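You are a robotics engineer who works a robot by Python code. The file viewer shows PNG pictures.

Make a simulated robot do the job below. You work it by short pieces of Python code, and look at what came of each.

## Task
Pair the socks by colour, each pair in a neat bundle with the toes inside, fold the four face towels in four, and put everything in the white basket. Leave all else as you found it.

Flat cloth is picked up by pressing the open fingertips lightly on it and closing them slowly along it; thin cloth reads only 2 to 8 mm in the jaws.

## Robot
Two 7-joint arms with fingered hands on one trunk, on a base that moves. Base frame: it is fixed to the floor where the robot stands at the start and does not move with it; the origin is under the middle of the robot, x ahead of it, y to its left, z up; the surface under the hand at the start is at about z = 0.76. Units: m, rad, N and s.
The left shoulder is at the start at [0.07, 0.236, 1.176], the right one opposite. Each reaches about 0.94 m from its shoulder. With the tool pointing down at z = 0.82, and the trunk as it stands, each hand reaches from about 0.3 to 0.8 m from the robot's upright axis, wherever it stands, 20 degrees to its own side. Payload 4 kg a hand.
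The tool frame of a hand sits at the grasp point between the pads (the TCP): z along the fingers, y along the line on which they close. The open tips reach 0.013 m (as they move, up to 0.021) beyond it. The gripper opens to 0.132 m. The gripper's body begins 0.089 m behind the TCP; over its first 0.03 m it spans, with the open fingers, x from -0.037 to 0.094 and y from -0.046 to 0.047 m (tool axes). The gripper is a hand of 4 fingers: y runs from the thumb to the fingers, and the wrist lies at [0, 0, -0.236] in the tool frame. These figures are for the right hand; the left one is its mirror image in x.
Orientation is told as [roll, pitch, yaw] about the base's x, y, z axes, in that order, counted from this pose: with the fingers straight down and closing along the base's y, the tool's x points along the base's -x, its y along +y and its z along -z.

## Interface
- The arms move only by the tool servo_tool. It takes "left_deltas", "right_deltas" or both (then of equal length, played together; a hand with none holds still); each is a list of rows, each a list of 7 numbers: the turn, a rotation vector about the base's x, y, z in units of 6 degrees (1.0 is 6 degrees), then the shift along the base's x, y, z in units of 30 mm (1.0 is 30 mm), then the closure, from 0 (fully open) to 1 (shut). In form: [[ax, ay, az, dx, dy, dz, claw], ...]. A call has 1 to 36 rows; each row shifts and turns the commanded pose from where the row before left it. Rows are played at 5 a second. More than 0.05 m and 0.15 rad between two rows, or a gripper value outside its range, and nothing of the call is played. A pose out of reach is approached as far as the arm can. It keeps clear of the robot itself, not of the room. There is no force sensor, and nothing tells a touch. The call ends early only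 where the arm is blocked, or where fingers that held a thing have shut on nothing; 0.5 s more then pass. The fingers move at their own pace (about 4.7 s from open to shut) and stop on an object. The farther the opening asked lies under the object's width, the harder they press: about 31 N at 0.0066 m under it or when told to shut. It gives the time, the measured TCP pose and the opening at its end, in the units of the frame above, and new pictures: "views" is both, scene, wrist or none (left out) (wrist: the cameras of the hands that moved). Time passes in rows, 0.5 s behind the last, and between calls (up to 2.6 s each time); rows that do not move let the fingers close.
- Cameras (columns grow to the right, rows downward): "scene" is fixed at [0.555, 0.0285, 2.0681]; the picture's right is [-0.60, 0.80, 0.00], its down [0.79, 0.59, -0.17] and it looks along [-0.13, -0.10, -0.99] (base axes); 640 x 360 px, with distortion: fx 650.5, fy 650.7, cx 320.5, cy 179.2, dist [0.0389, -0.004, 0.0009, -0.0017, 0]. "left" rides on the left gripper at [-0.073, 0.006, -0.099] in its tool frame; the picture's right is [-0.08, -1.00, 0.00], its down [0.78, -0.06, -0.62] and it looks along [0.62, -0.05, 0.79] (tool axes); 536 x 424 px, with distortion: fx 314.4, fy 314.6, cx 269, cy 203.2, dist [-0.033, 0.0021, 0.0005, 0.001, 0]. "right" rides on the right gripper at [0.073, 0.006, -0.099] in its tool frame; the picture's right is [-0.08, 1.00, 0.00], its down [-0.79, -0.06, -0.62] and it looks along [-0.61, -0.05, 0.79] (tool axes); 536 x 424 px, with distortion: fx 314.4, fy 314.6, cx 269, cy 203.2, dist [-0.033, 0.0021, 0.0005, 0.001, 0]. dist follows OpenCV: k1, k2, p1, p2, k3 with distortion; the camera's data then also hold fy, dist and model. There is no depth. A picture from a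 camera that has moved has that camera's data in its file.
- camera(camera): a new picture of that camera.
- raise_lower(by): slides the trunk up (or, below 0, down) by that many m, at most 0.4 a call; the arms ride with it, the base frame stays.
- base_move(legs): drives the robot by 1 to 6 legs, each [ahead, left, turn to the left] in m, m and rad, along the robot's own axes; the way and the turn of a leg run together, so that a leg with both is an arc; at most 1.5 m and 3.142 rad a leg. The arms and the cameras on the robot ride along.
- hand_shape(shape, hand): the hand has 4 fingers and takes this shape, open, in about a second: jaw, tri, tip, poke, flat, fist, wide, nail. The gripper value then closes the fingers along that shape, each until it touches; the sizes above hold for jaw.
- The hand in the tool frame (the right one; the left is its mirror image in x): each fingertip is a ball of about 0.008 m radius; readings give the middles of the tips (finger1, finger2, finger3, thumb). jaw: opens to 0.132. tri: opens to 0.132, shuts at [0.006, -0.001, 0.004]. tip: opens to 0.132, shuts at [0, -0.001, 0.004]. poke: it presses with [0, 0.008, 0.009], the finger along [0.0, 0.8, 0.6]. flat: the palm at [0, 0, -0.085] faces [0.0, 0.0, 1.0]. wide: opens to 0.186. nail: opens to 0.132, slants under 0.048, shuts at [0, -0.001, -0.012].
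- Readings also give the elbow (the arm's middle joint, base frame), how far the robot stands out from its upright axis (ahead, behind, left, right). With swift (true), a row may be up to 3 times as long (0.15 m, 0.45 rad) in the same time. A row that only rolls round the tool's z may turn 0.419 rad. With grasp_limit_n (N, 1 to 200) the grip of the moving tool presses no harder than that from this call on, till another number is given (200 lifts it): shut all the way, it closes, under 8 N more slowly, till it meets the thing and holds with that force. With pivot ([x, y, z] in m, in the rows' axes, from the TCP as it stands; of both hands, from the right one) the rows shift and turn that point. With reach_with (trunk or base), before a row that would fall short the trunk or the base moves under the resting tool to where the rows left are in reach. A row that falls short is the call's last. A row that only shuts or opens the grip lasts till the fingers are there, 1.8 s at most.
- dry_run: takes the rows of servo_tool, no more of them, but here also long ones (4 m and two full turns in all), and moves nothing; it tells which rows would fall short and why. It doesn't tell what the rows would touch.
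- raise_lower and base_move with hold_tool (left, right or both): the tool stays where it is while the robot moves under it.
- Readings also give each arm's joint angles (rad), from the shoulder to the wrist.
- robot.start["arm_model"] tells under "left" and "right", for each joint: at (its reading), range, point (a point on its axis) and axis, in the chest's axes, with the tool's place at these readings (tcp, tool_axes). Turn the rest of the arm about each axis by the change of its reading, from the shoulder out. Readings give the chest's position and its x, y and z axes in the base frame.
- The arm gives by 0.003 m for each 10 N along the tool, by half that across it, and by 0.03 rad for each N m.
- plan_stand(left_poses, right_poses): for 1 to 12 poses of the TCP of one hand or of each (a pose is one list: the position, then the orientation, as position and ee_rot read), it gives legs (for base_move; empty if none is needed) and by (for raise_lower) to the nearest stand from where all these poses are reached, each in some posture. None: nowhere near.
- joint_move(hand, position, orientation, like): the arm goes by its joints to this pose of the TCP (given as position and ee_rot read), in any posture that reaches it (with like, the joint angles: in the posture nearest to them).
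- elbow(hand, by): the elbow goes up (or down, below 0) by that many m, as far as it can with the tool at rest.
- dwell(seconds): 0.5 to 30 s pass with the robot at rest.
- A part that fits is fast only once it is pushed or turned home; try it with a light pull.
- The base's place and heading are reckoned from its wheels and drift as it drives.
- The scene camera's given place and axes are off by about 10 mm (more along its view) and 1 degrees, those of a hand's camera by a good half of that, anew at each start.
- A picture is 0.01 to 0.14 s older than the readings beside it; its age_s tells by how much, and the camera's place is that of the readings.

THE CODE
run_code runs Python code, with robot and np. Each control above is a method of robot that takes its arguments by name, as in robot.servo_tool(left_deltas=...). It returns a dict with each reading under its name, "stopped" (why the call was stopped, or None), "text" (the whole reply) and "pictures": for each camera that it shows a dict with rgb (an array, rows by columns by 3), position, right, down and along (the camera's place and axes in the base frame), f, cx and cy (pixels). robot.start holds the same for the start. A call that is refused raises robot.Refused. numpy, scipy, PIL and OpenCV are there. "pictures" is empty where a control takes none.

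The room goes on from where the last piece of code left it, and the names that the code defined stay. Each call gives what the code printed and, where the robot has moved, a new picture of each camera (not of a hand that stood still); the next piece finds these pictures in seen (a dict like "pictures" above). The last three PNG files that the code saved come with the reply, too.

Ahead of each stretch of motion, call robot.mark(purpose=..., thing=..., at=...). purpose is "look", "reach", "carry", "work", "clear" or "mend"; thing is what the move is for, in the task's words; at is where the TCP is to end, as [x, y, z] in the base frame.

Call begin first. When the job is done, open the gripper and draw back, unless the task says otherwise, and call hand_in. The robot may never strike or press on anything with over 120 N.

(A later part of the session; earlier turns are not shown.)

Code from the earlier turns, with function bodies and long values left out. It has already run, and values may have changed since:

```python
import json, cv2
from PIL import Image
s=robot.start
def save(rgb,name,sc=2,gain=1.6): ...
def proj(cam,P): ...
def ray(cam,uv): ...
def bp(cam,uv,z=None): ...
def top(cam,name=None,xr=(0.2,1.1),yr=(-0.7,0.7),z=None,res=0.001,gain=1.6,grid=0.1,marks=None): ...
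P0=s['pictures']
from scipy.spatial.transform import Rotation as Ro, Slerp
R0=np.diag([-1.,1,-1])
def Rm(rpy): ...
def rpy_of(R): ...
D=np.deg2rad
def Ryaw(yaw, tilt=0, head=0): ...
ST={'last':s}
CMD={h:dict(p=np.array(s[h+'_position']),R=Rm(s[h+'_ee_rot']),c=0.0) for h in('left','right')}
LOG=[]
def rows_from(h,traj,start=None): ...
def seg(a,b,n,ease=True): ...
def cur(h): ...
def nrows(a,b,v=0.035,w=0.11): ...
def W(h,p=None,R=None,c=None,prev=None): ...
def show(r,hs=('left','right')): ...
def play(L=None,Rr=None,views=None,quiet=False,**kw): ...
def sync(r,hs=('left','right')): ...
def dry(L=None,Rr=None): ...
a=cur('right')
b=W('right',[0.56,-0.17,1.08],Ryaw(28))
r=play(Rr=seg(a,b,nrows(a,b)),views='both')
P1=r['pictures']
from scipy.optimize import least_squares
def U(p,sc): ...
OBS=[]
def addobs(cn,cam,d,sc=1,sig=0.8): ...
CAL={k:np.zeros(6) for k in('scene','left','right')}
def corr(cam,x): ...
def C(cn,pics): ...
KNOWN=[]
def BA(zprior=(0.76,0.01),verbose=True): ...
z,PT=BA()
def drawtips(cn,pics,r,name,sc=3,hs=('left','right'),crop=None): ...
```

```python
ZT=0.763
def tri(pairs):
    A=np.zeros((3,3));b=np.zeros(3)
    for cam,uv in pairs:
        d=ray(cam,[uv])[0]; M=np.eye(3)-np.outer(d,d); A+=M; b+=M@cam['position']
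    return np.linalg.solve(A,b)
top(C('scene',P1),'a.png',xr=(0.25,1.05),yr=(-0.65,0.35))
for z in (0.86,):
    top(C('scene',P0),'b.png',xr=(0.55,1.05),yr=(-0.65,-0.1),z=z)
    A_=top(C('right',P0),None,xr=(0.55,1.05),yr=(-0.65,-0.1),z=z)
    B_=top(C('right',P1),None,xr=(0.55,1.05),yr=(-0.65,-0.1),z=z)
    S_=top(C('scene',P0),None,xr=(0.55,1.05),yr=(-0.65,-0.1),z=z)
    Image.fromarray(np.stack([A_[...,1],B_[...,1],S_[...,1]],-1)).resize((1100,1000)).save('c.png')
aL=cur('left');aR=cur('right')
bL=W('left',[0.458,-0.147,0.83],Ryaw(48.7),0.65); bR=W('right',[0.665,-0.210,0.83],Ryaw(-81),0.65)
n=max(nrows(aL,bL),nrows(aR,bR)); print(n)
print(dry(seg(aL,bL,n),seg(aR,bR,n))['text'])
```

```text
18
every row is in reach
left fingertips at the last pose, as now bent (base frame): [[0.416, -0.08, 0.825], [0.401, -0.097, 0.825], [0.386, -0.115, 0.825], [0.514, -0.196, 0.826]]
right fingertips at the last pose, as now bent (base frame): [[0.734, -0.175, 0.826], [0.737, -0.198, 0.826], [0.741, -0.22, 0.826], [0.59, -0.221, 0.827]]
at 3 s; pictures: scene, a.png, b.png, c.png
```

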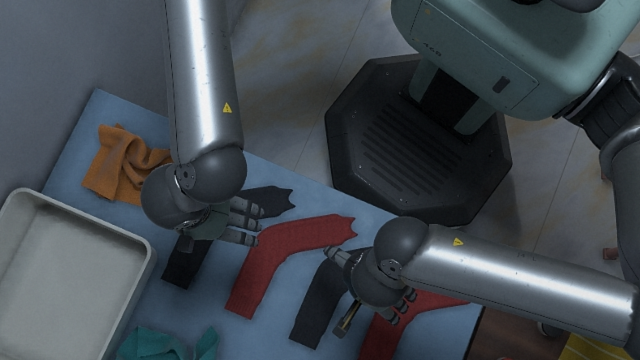

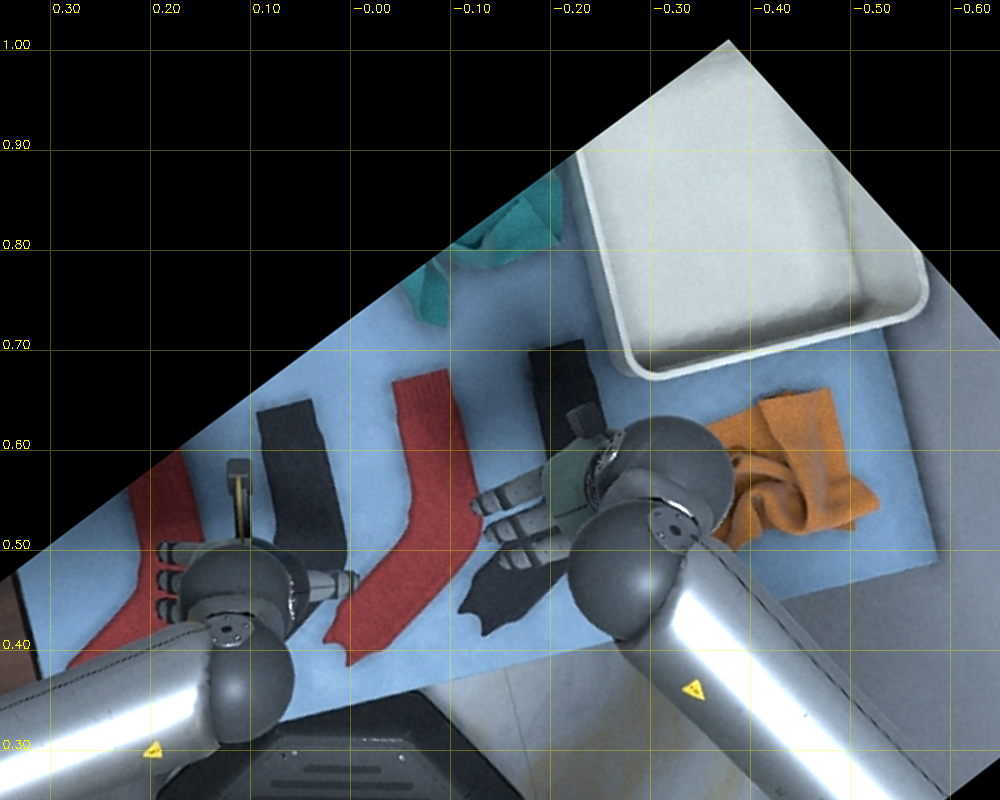

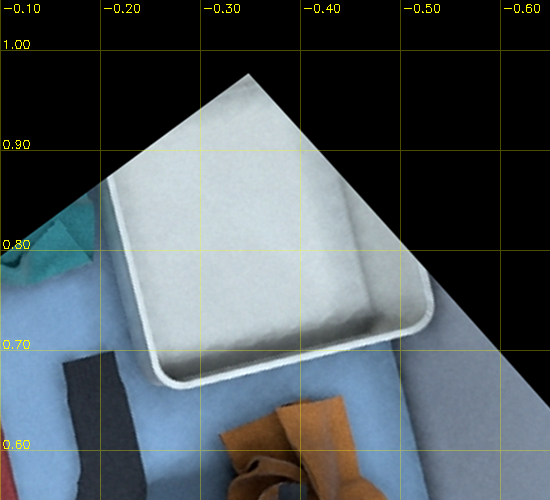

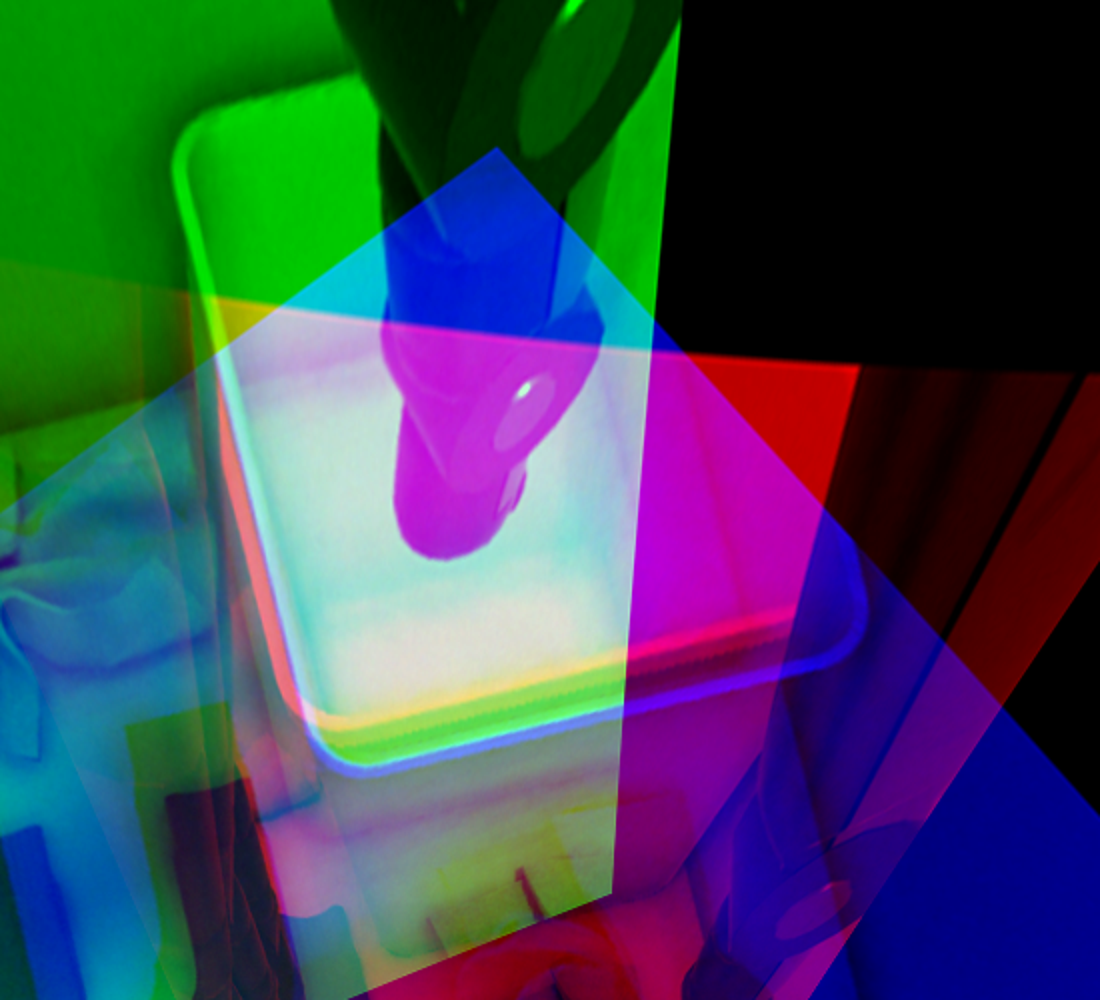

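```python
bL=W('left',[0.468,-0.156,0.84],Ryaw(48.7),0.68); bR=W('right',[0.645,-0.203,0.84],Ryaw(-81),0.68)
n=19
tL=seg(aL,bL,n); tR=seg(aR,bR,n)
# fingers narrow early
tL=[(p,R,min(0.68,0.045*(i+1))) for i,(p,R,c) in enumerate(tL)]; tR=[(p,R,min(0.68,0.045*(i+1))) for i,(p,R,c) in enumerate(tR)]
d=dry(tL,tR); print(d['text'][:60])
robot.mark(purpose='reach',thing='black sock',at=[0.645,-0.203,0.78])
r=play(tL,tR,views='both'); P2=r['pictures']; r2=r
print(r['left_fingertips'],r['right_fingertips'])
print(r['left_joint angles'],r['right_joint angles'])
```

```text
every row is in reach
left fingertips at the last pose, as n
left pos [0.4675, -0.1555, 0.8407] err [-0.0005  0.0005  0.0007] rot [ 0.2  0.  48.4] w 0.0425 elb [0.3891, 0.1101, 1.2399]
right pos [0.6437, -0.203, 0.8417] err [-0.0013  0.      0.0017] rot [ -0.2   0.  -81.1] w 0.0428 elb [0.3979, -0.339, 1.2319]
t 7.7 stopped None chest [0.005, -0.0018, 1.175]
[[-0.0228, 0.029, 0.0047], [0.0001, 0.029, 0.0044], [0.0229, 0.0286, 0.0052], [0.0, -0.0296, 0.0041]] [[0.0227, 0.0287, 0.0058], [-0.0003, 0.0279, 0.0059], [-0.0233, 0.0278, 0.0051], [0.0006, -0.0298, 0.0036]]
[1.808, -0.283, -1.943, 1.319, -1.199, 0.326, -0.675] [1.791, 0.38, -2.086, 1.208, -1.232, 0.34, 2.25]
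at 8 s; pictures: scene, right, left
```

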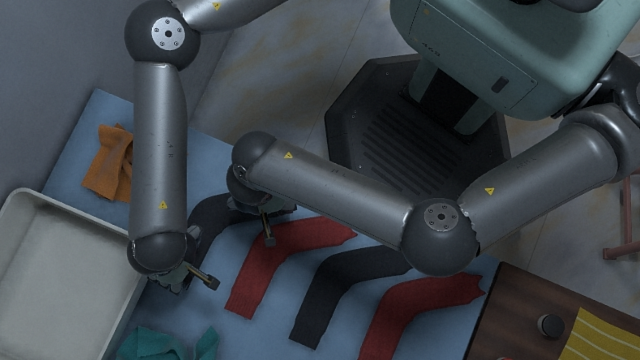

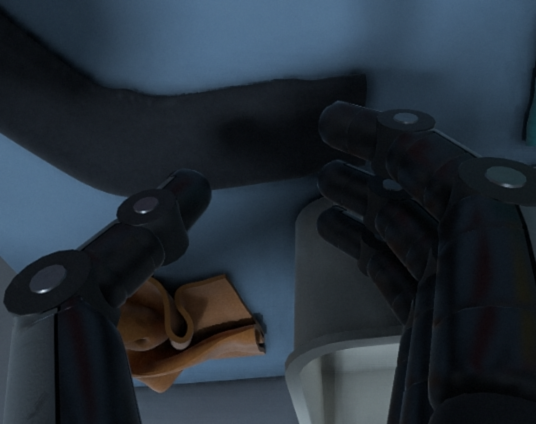

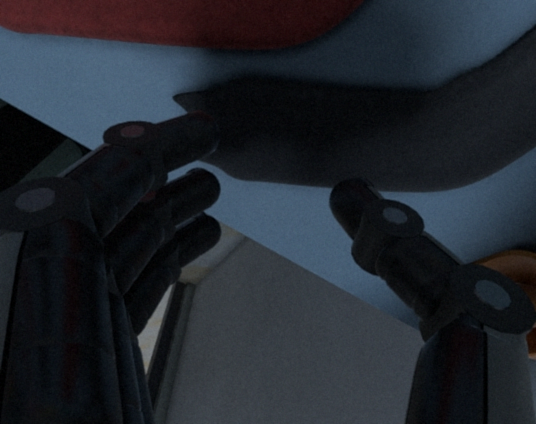

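```python
def gam(rgb,g=0.55):
    return (255*(rgb/255.)**g).astype(np.uint8)
def G(cam,g=0.6):
    c=dict(cam); c['rgb']=gam(cam['rgb'],g); return c
def tips(r,h):
    R=Rm(r[h+'_ee_rot']); p=np.array(r[h+'_position']); return np.array([p+R@t for t in r[h+'_fingertips']])
def sv(cam,name,sc=2,g=0.6,crop=None):
    im=gam(cam['rgb'],g)
    if crop: im=im[crop[1]:crop[3],crop[0]:crop[2]]
    Image.fromarray(cv2.resize(im,None,fx=sc,fy=sc,interpolation=cv2.INTER_CUBIC)).save(name)
mk=np.vstack([tips(r2,'left'),tips(r2,'right')])
ims=[]
for cn,pp in (('scene',P0),('right',P2),('left',P2)):
    top(G(C(cn,pp)),'x.png',xr=(0.38,0.78),yr=(-0.33,-0.03),res=0.0006,gain=1.1,grid=0.05,marks=mk); ims.append(np.array(Image.open('x.png')))
Image.fromarray(np.hstack(ims)).save('a.png')
sv(P2['left'],'b.png'); top(G(C('scene',P2)),'c.png',xr=(0.2,0.8),yr=(-0.3,0.5),res=0.0007,gain=1.1,grid=0.05);
```

```text
at 8 s; pictures: a.png, b.png, c.png
```

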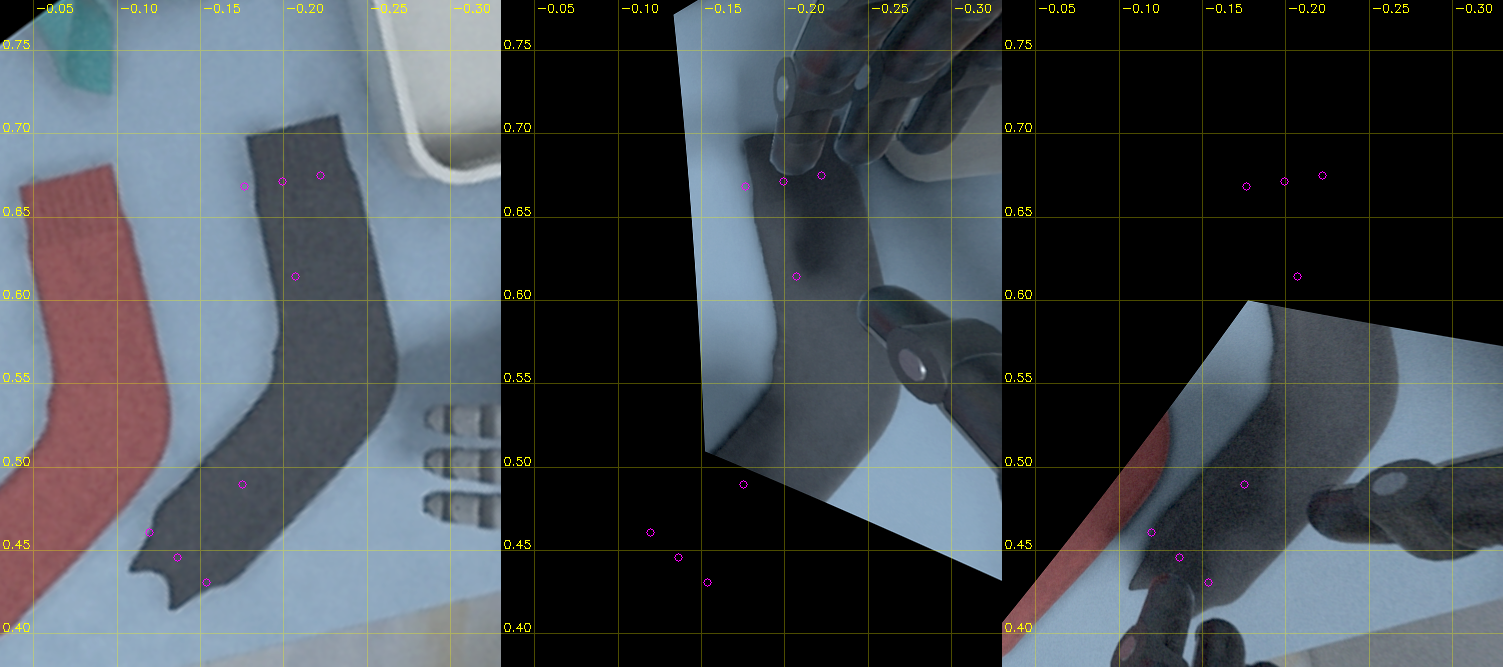

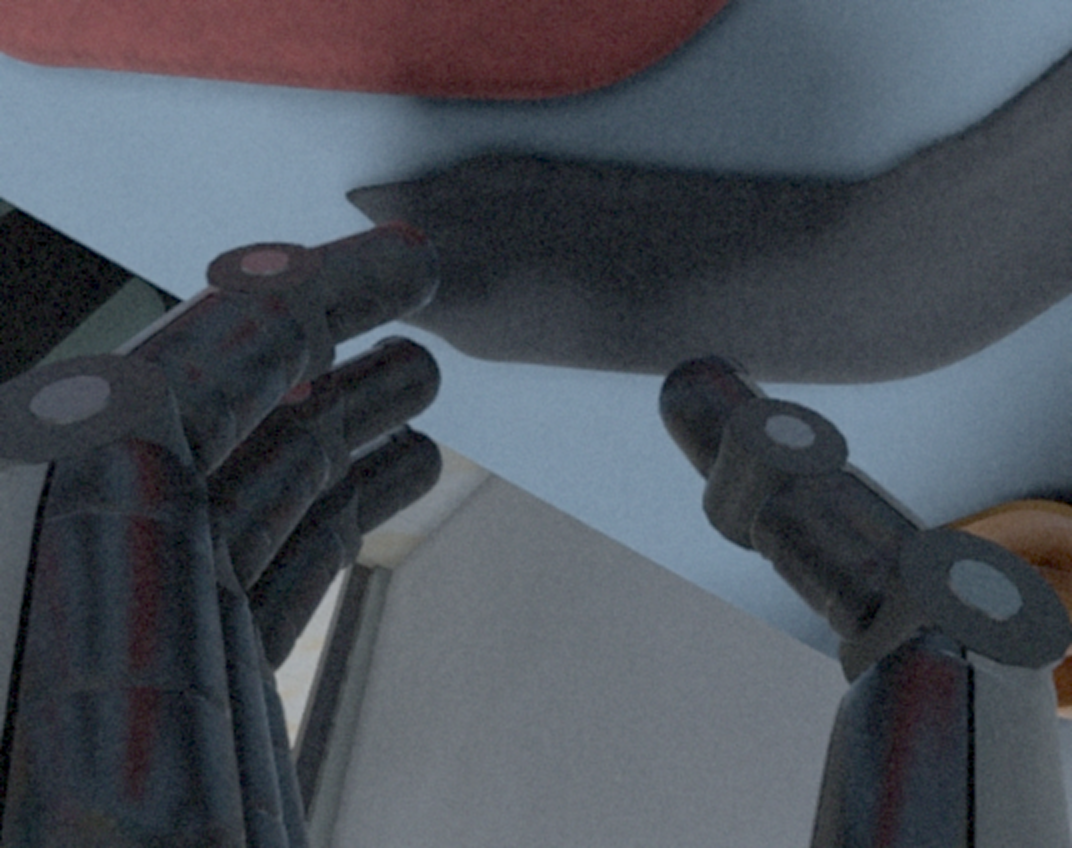

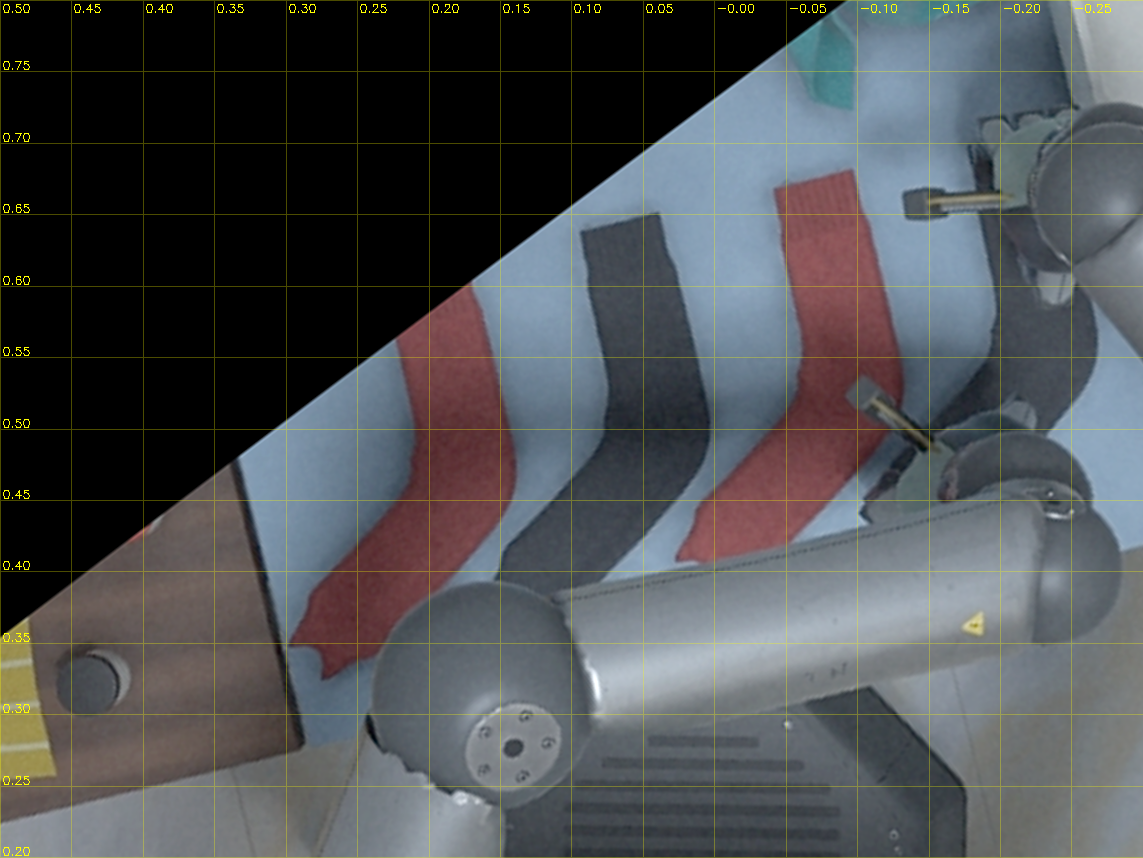

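```python
def fshow(r,hs=('left','right')):
    for h in hs: print(h,'tips(tool mm)',np.round(np.array(r[h+'_fingertips'])[:,1:]*1000,1).tolist(),'tipz',np.round(tips(r,h)[:,2]-0.008,4))
aL=cur('left');aR=cur('right')
bL=W('left',[0.468,-0.158,0.779]); bR=W('right',[0.641,-0.207,0.779])
r=play(seg(aL,bL,5),seg(aR,bR,5),views='wrist'); fshow(r); P3=r['pictures']; r3=r
sv(P3['left'],'a.png'); sv(P3['right'],'b.png')
```

```text
left pos [0.4676, -0.1575, 0.7796] err [-0.0004  0.0005  0.0006] rot [ 0.2  0.  48.4] w 0.0425 elb [0.389, 0.098, 1.2049]
right pos [0.6408, -0.2065, 0.7809] err [-0.0002  0.0005  0.0019] rot [ -0.2   0.  -81.1] w 0.0428 elb [0.403, -0.3371, 1.1989]
t 9.8 stopped None chest [0.005, -0.0019, 1.1746]
left tips(tool mm) [[29.0, 4.7], [29.0, 4.4], [28.6, 5.2], [-29.6, 4.1]] tipz [0.767  0.7673 0.7665 0.7674]
right tips(tool mm) [[28.7, 5.8], [27.9, 5.9], [27.8, 5.1], [-29.8, 3.6]] tipz [0.767  0.7669 0.7677 0.7694]
at 10 s; pictures: scene, right, left, a.png, b.png
```

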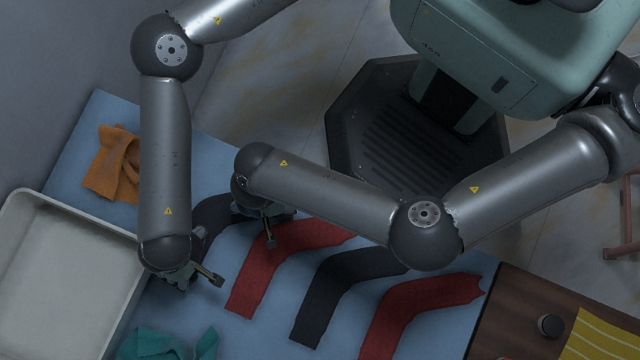

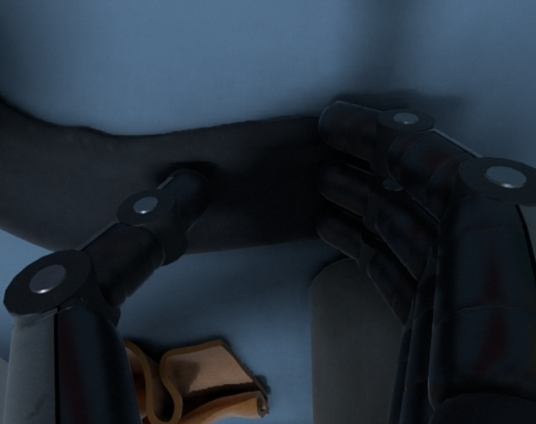

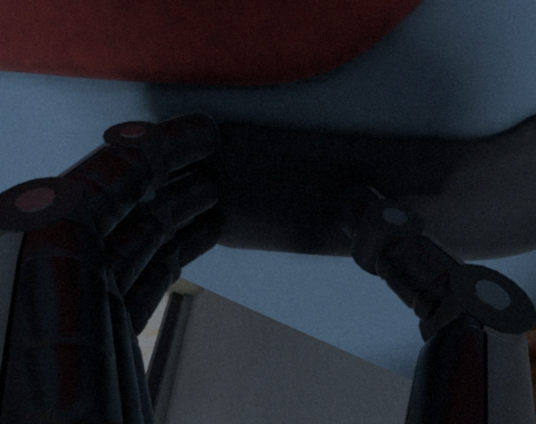

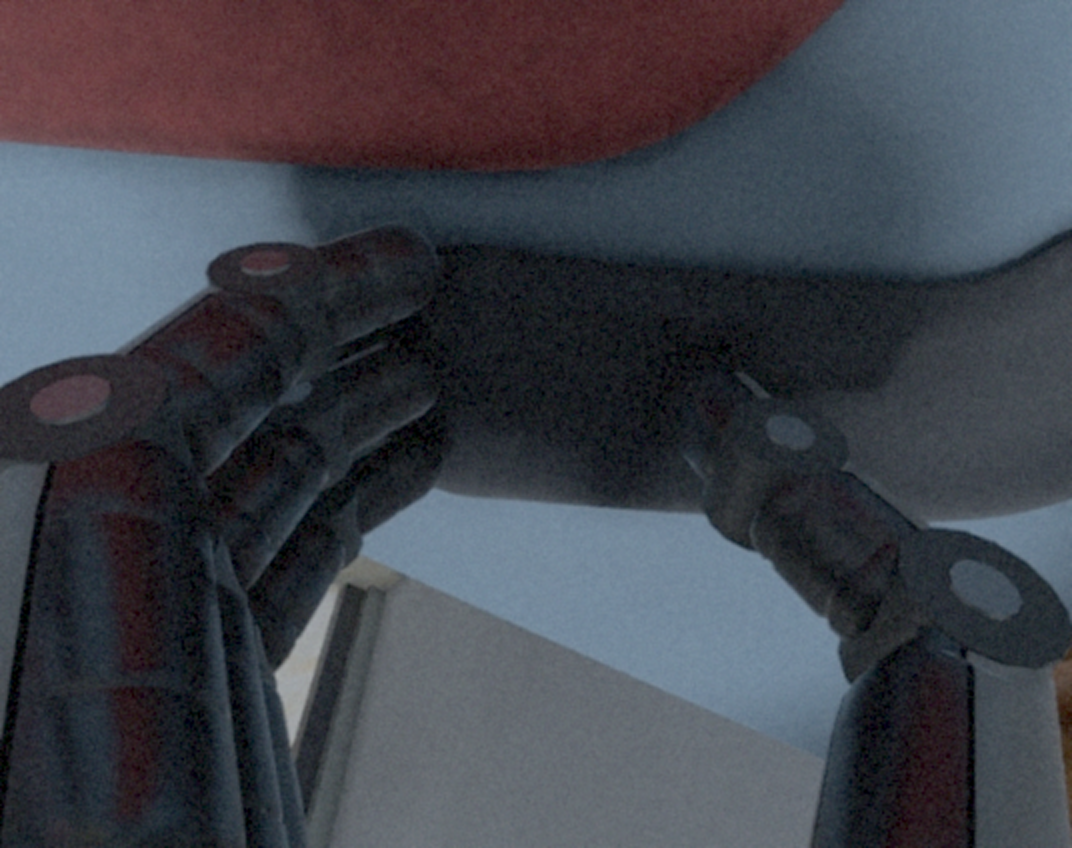

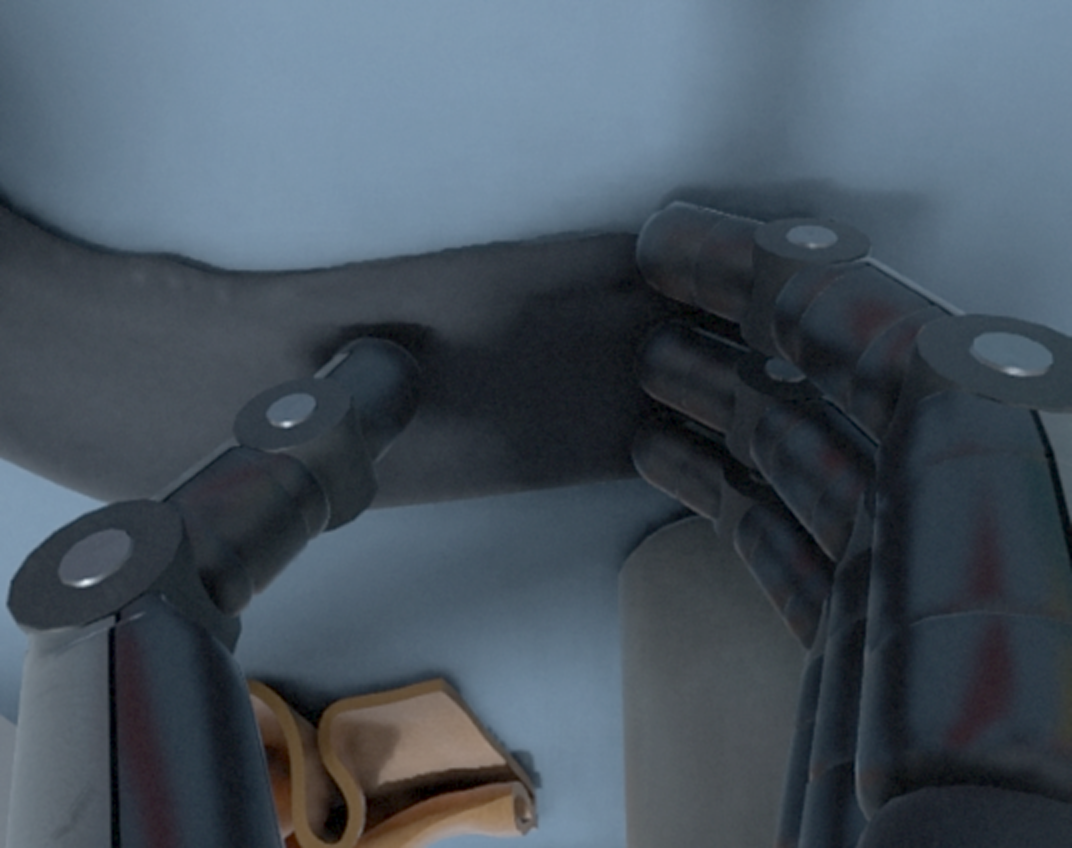

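```python
def dz(hs,d,n=1,views=None,**kw):
    T={}
    for h in hs:
        a=cur(h); T[h]=seg(a,W(h,a[0]+[0,0,d]),n)
    r=play(T.get('left'),T.get('right'),views=views,**kw); fshow(r,hs); return r
r=dz(('left','right'),-0.005)
```

```text
left pos [0.4673, -0.1575, 0.7751] err [-0.0007  0.0005  0.0011] rot [ 0.1  0.  48.4] w 0.0425 elb [0.3891, 0.097, 1.2021]
right pos [0.6397, -0.2065, 0.776] err [-0.0013  0.0005  0.002 ] rot [ -0.2   0.  -81.1] w 0.0428 elb [0.4032, -0.336, 1.1959]
t 10.5 stopped None chest [0.0048, -0.0018, 1.1747]
left tips(tool mm) [[29.0, 4.7], [29.0, 4.4], [28.6, 5.2], [-29.8, 2.4]] tipz [0.7625 0.7628 0.762  0.7646]
right tips(tool mm) [[28.7, 5.8], [27.9, 5.9], [27.8, 5.1], [-29.8, 3.6]] tipz [0.7621 0.762  0.7628 0.7645]
at 10 s; pictures: scene, right, left
```

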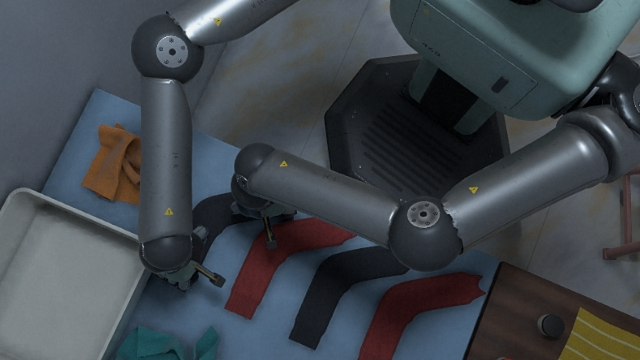

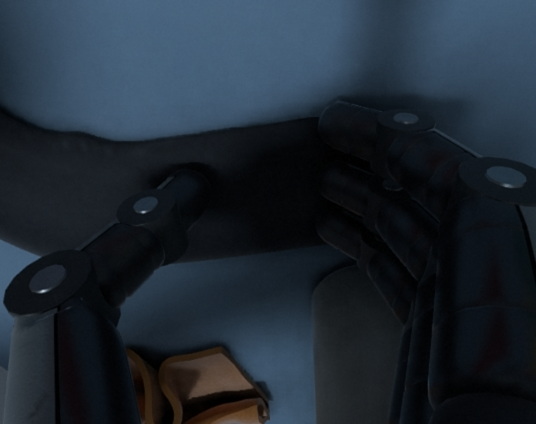

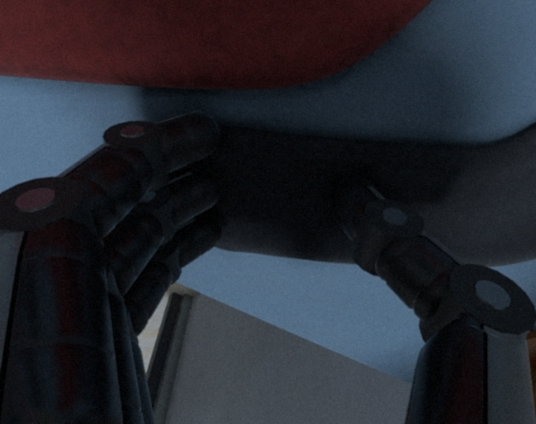

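```python
aL=cur('left');aR=cur('right')
r=play(seg(aL,W('left',aL[0]+[0,0,-0.0015]),1),seg(aR,W('right',aR[0]+[0,0,-0.004]),1),views='wrist'); fshow(r)
sv(r['pictures']['left'],'a.png',g=0.45); sv(r['pictures']['right'],'b.png',g=0.45)
```

```text
left pos [0.4672, -0.1575, 0.7749] err [-0.0008  0.0005  0.0024] rot [ 0.2  0.1 48.4] w 0.0432 elb [0.389, 0.097, 1.201]
right pos [0.6408, -0.2062, 0.7746] err [-0.0002  0.0008  0.0046] rot [  0.   -0.1 -81.1] w 0.0422 elb [0.4038, -0.336, 1.1939]
t 11.1 stopped None chest [0.0039, -0.001, 1.1746]
left tips(tool mm) [[29.0, 4.7], [29.0, 4.4], [28.6, 5.2], [-31.7, 3.0]] tipz [0.7623 0.7626 0.7619 0.7638]
right tips(tool mm) [[28.7, 5.8], [27.9, 5.9], [27.8, 5.1], [-30.7, 2.9]] tipz [0.7608 0.7607 0.7615 0.7637]
at 11 s; pictures: scene, a.png, b.png
```

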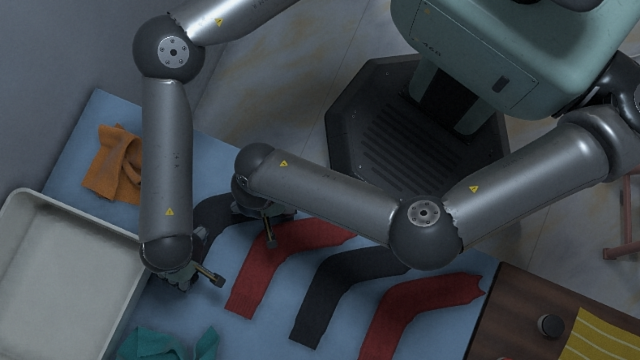

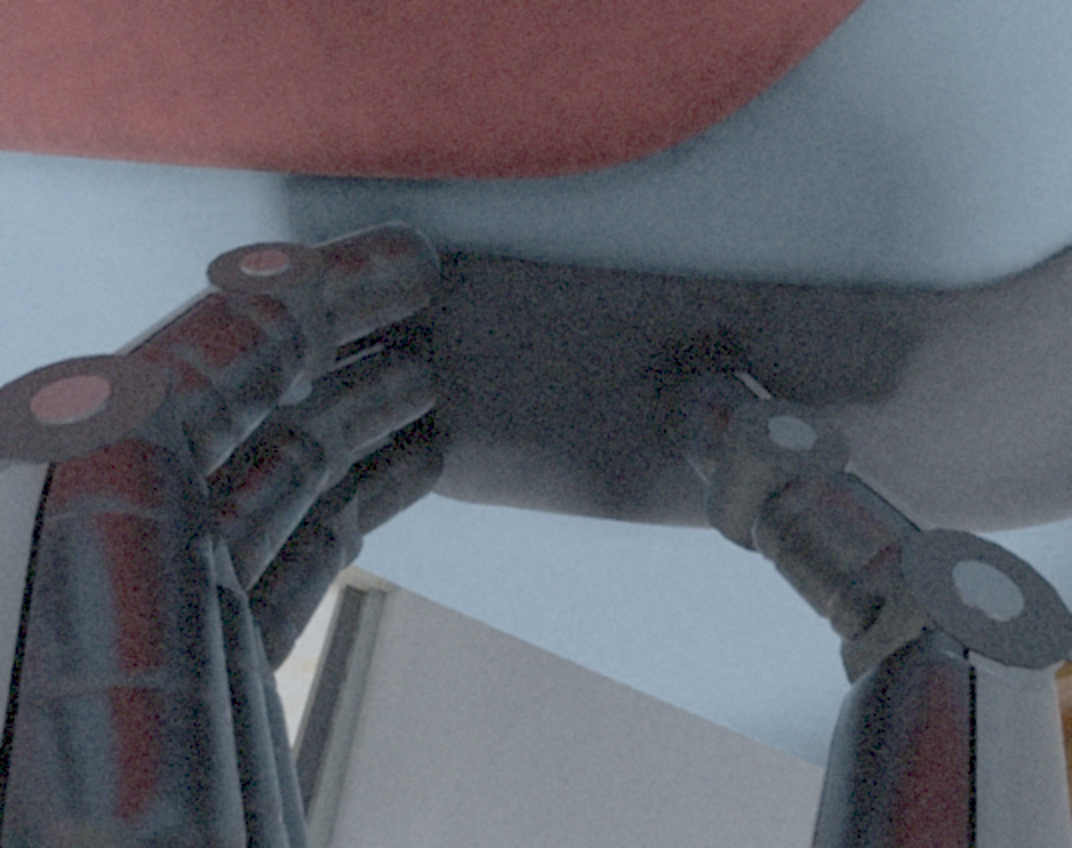

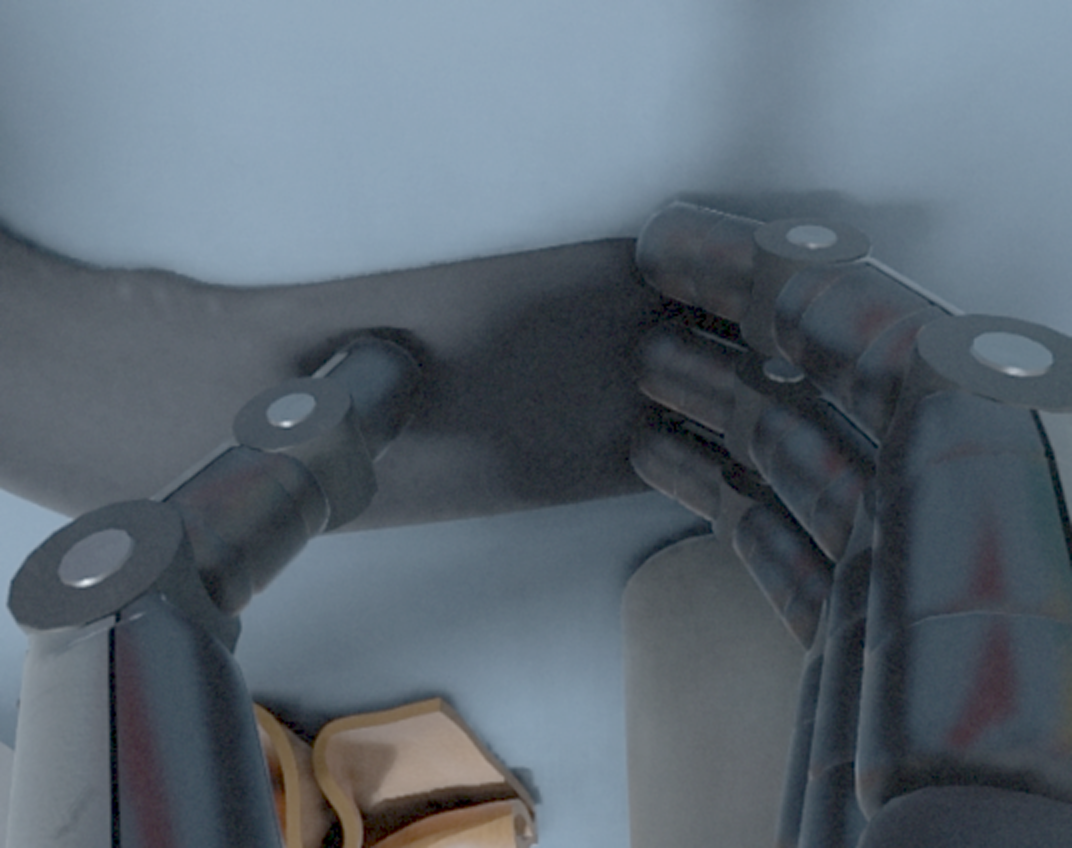

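```python
ZT=0.760
def pinch_traj(h,a=None,n=8,anchor='thumb',wend=0.004,dzz=0.0,hold=2):
    a=a or cur(h); w0=0.132*(1-a[2]); y=a[1][:,1].copy(); y[2]=0; y/=np.linalg.norm(y)
    sg={'thumb':-1,'fingers':1,'mid':0}.get(anchor,anchor)
    b=(a[0]+sg*y*(w0-wend)/2+np.array([0,0,dzz]),a[1],1.0)
    return seg(a,b,n,ease=False)+[b]*hold
r=play(pinch_traj('left'),pinch_traj('right',dzz=0.0005),views='wrist'); fshow(r)
sv(r['pictures']['left'],'a.png',g=0.45); sv(r['pictures']['right'],'b.png',g=0.45)
```

```text
left pos [0.482, -0.1706, 0.776] err [-0.0004  0.      0.0035] rot [ 0.3  0.  48.4] w 0.0003 elb [0.3811, 0.0792, 1.1971]
right pos [0.6217, -0.2093, 0.7754] err [-0.0004  0.0007  0.0049] rot [  0.    0.  -81.1] w 0.0 elb [0.3971, -0.355, 1.1979]
t 13.6 stopped None chest [0.0039, -0.0011, 1.1745]
left tips(tool mm) [[-5.6, -0.5], [16.9, 7.4], [-4.3, -0.8], [4.3, -3.5]] tipz [0.7685 0.7607 0.7688 0.7715]
right tips(tool mm) [[1.9, 5.6], [9.4, 6.8], [0.7, 4.7], [-3.5, 3.2]] tipz [0.7618 0.7606 0.7627 0.7642]
at 14 s; pictures: scene, right, left, a.png, b.png
```

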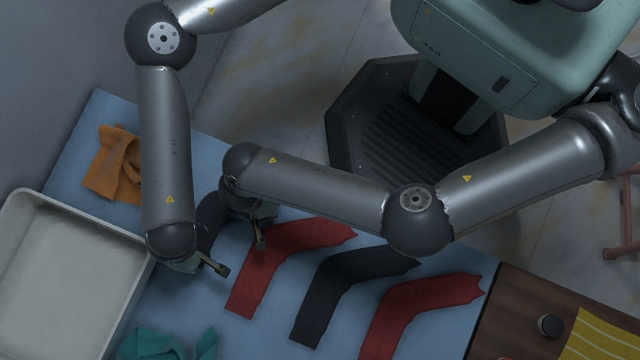

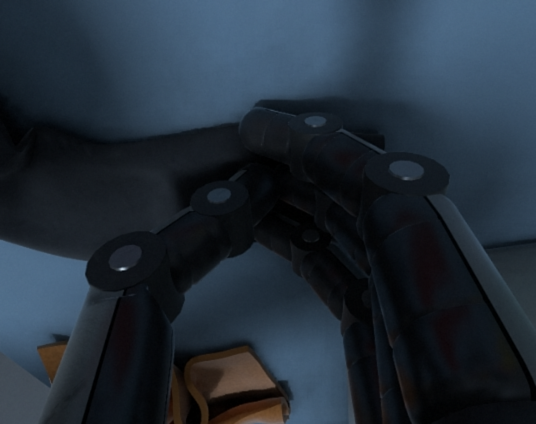

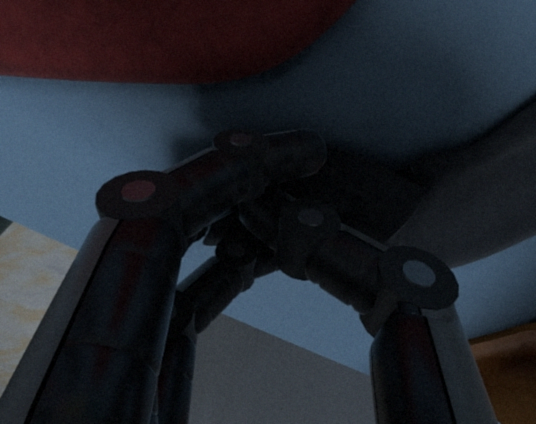

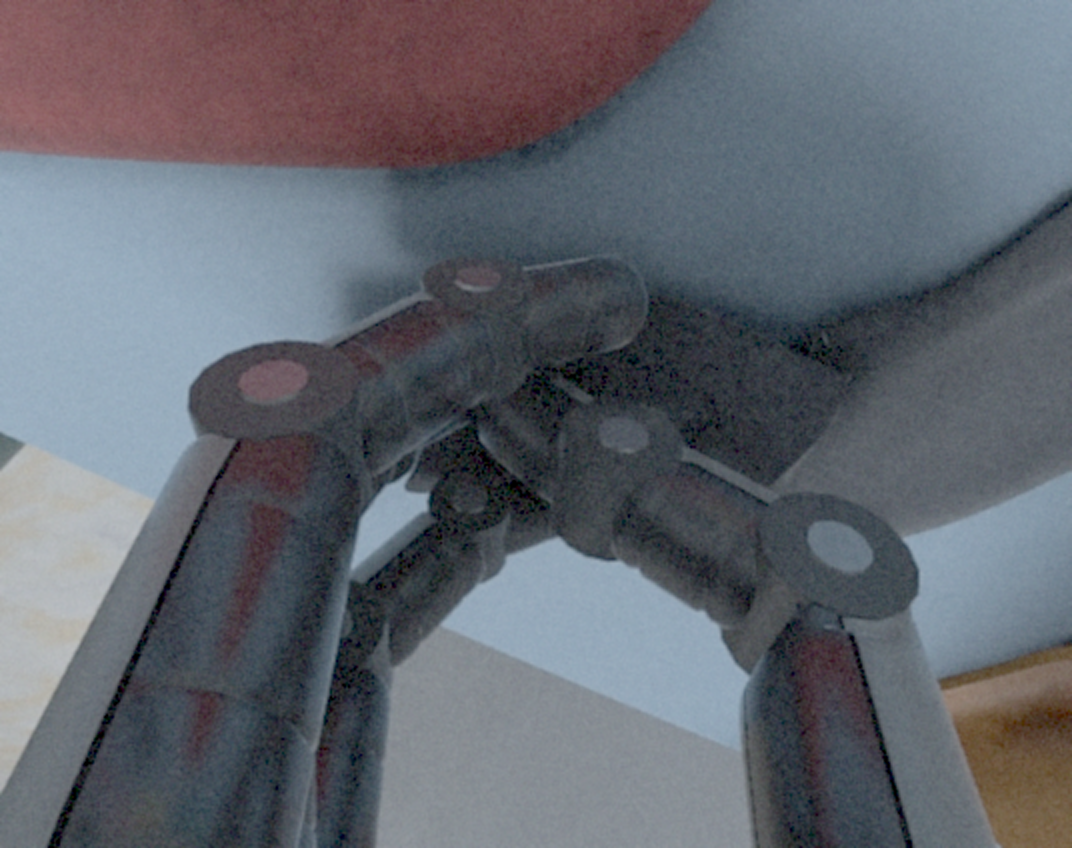

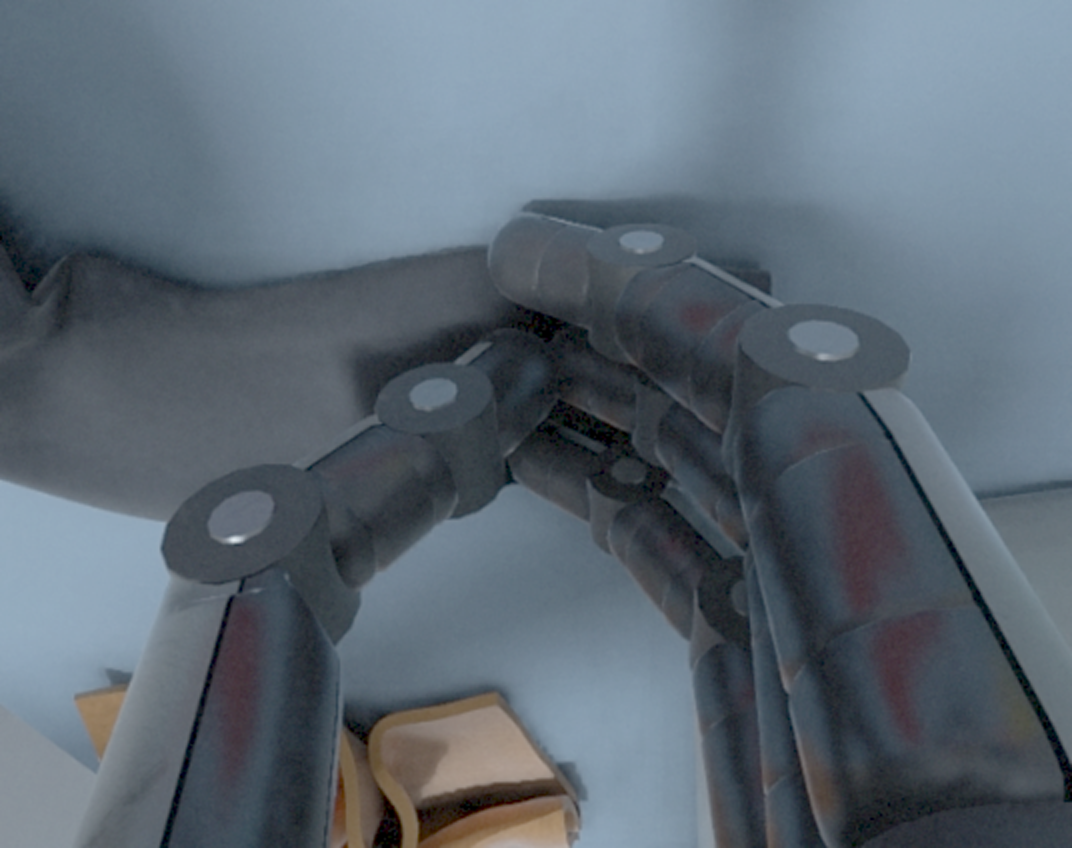

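```python
P4=r['pictures']; r4=r
def tops(lst,name,**kw):
    ims=[]
    g=kw.pop('g',0.6)
    for cn,pp in lst:
        top(G(C(cn,pp),g),'/tmp/x.png',gain=1.1,**kw); ims.append(np.array(Image.open('/tmp/x.png')))
    Image.fromarray(np.hstack(ims)).save(name)
mk=np.vstack([tips(r4,'left'),tips(r4,'right')])
P4['scene']=seen['scene']
tops((('scene',P4),('right',P4),('left',P4)),'a.png',xr=(0.38,0.78),yr=(-0.33,-0.03),res=0.0006,grid=0.05,marks=mk,g=0.45)
```

```text
at 14 s; pictures: x.png, a.png
```

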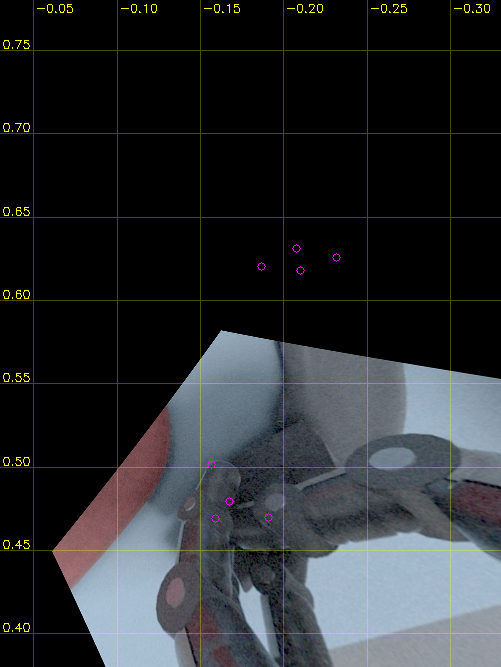

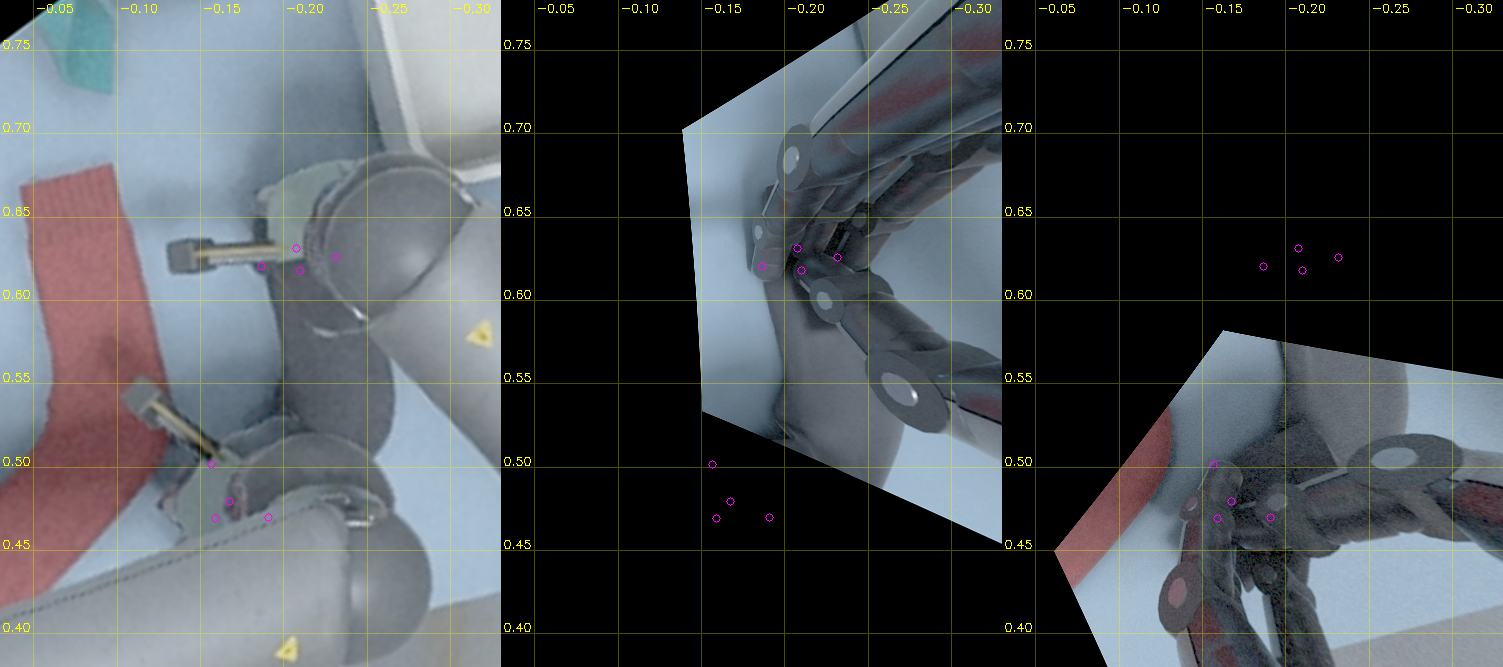

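```python
robot.mark(purpose='carry',thing='black sock',at=[0.56,0.06,0.79])
r=dz(('left','right'),0.035,n=4,views='both'); P5=r['pictures']; r5=r
sv(r['pictures']['left'],'a.png',g=0.45); sv(r['pictures']['right'],'b.png',g=0.45)
```

```text
left pos [0.482, -0.1699, 0.8085] err [-0.0004  0.0007  0.001 ] rot [ 0.1  0.  48.9] w 0.0 elb [0.382, 0.0872, 1.219]
right pos [0.6215, -0.2095, 0.8082] err [-0.0006  0.0005  0.0027] rot [ -0.2   0.1 -81.1] w 0.0561 elb [0.3931, -0.3589, 1.2191]
t 15.1 stopped None chest [0.0047, -0.0017, 1.1756]
left tips(tool mm) [[-8.3, -2.1], [16.8, 8.1], [-8.0, -1.3], [5.5, -2.6]] tipz [0.8026 0.7924 0.8018 0.8031]
right tips(tool mm) [[1.9, 5.6], [9.9, 8.7], [2.4, 5.2], [-3.5, 3.2]] tipz [0.7946 0.7915 0.7949 0.797 ]
at 16 s; pictures: scene, right, left, a.png, b.png
```

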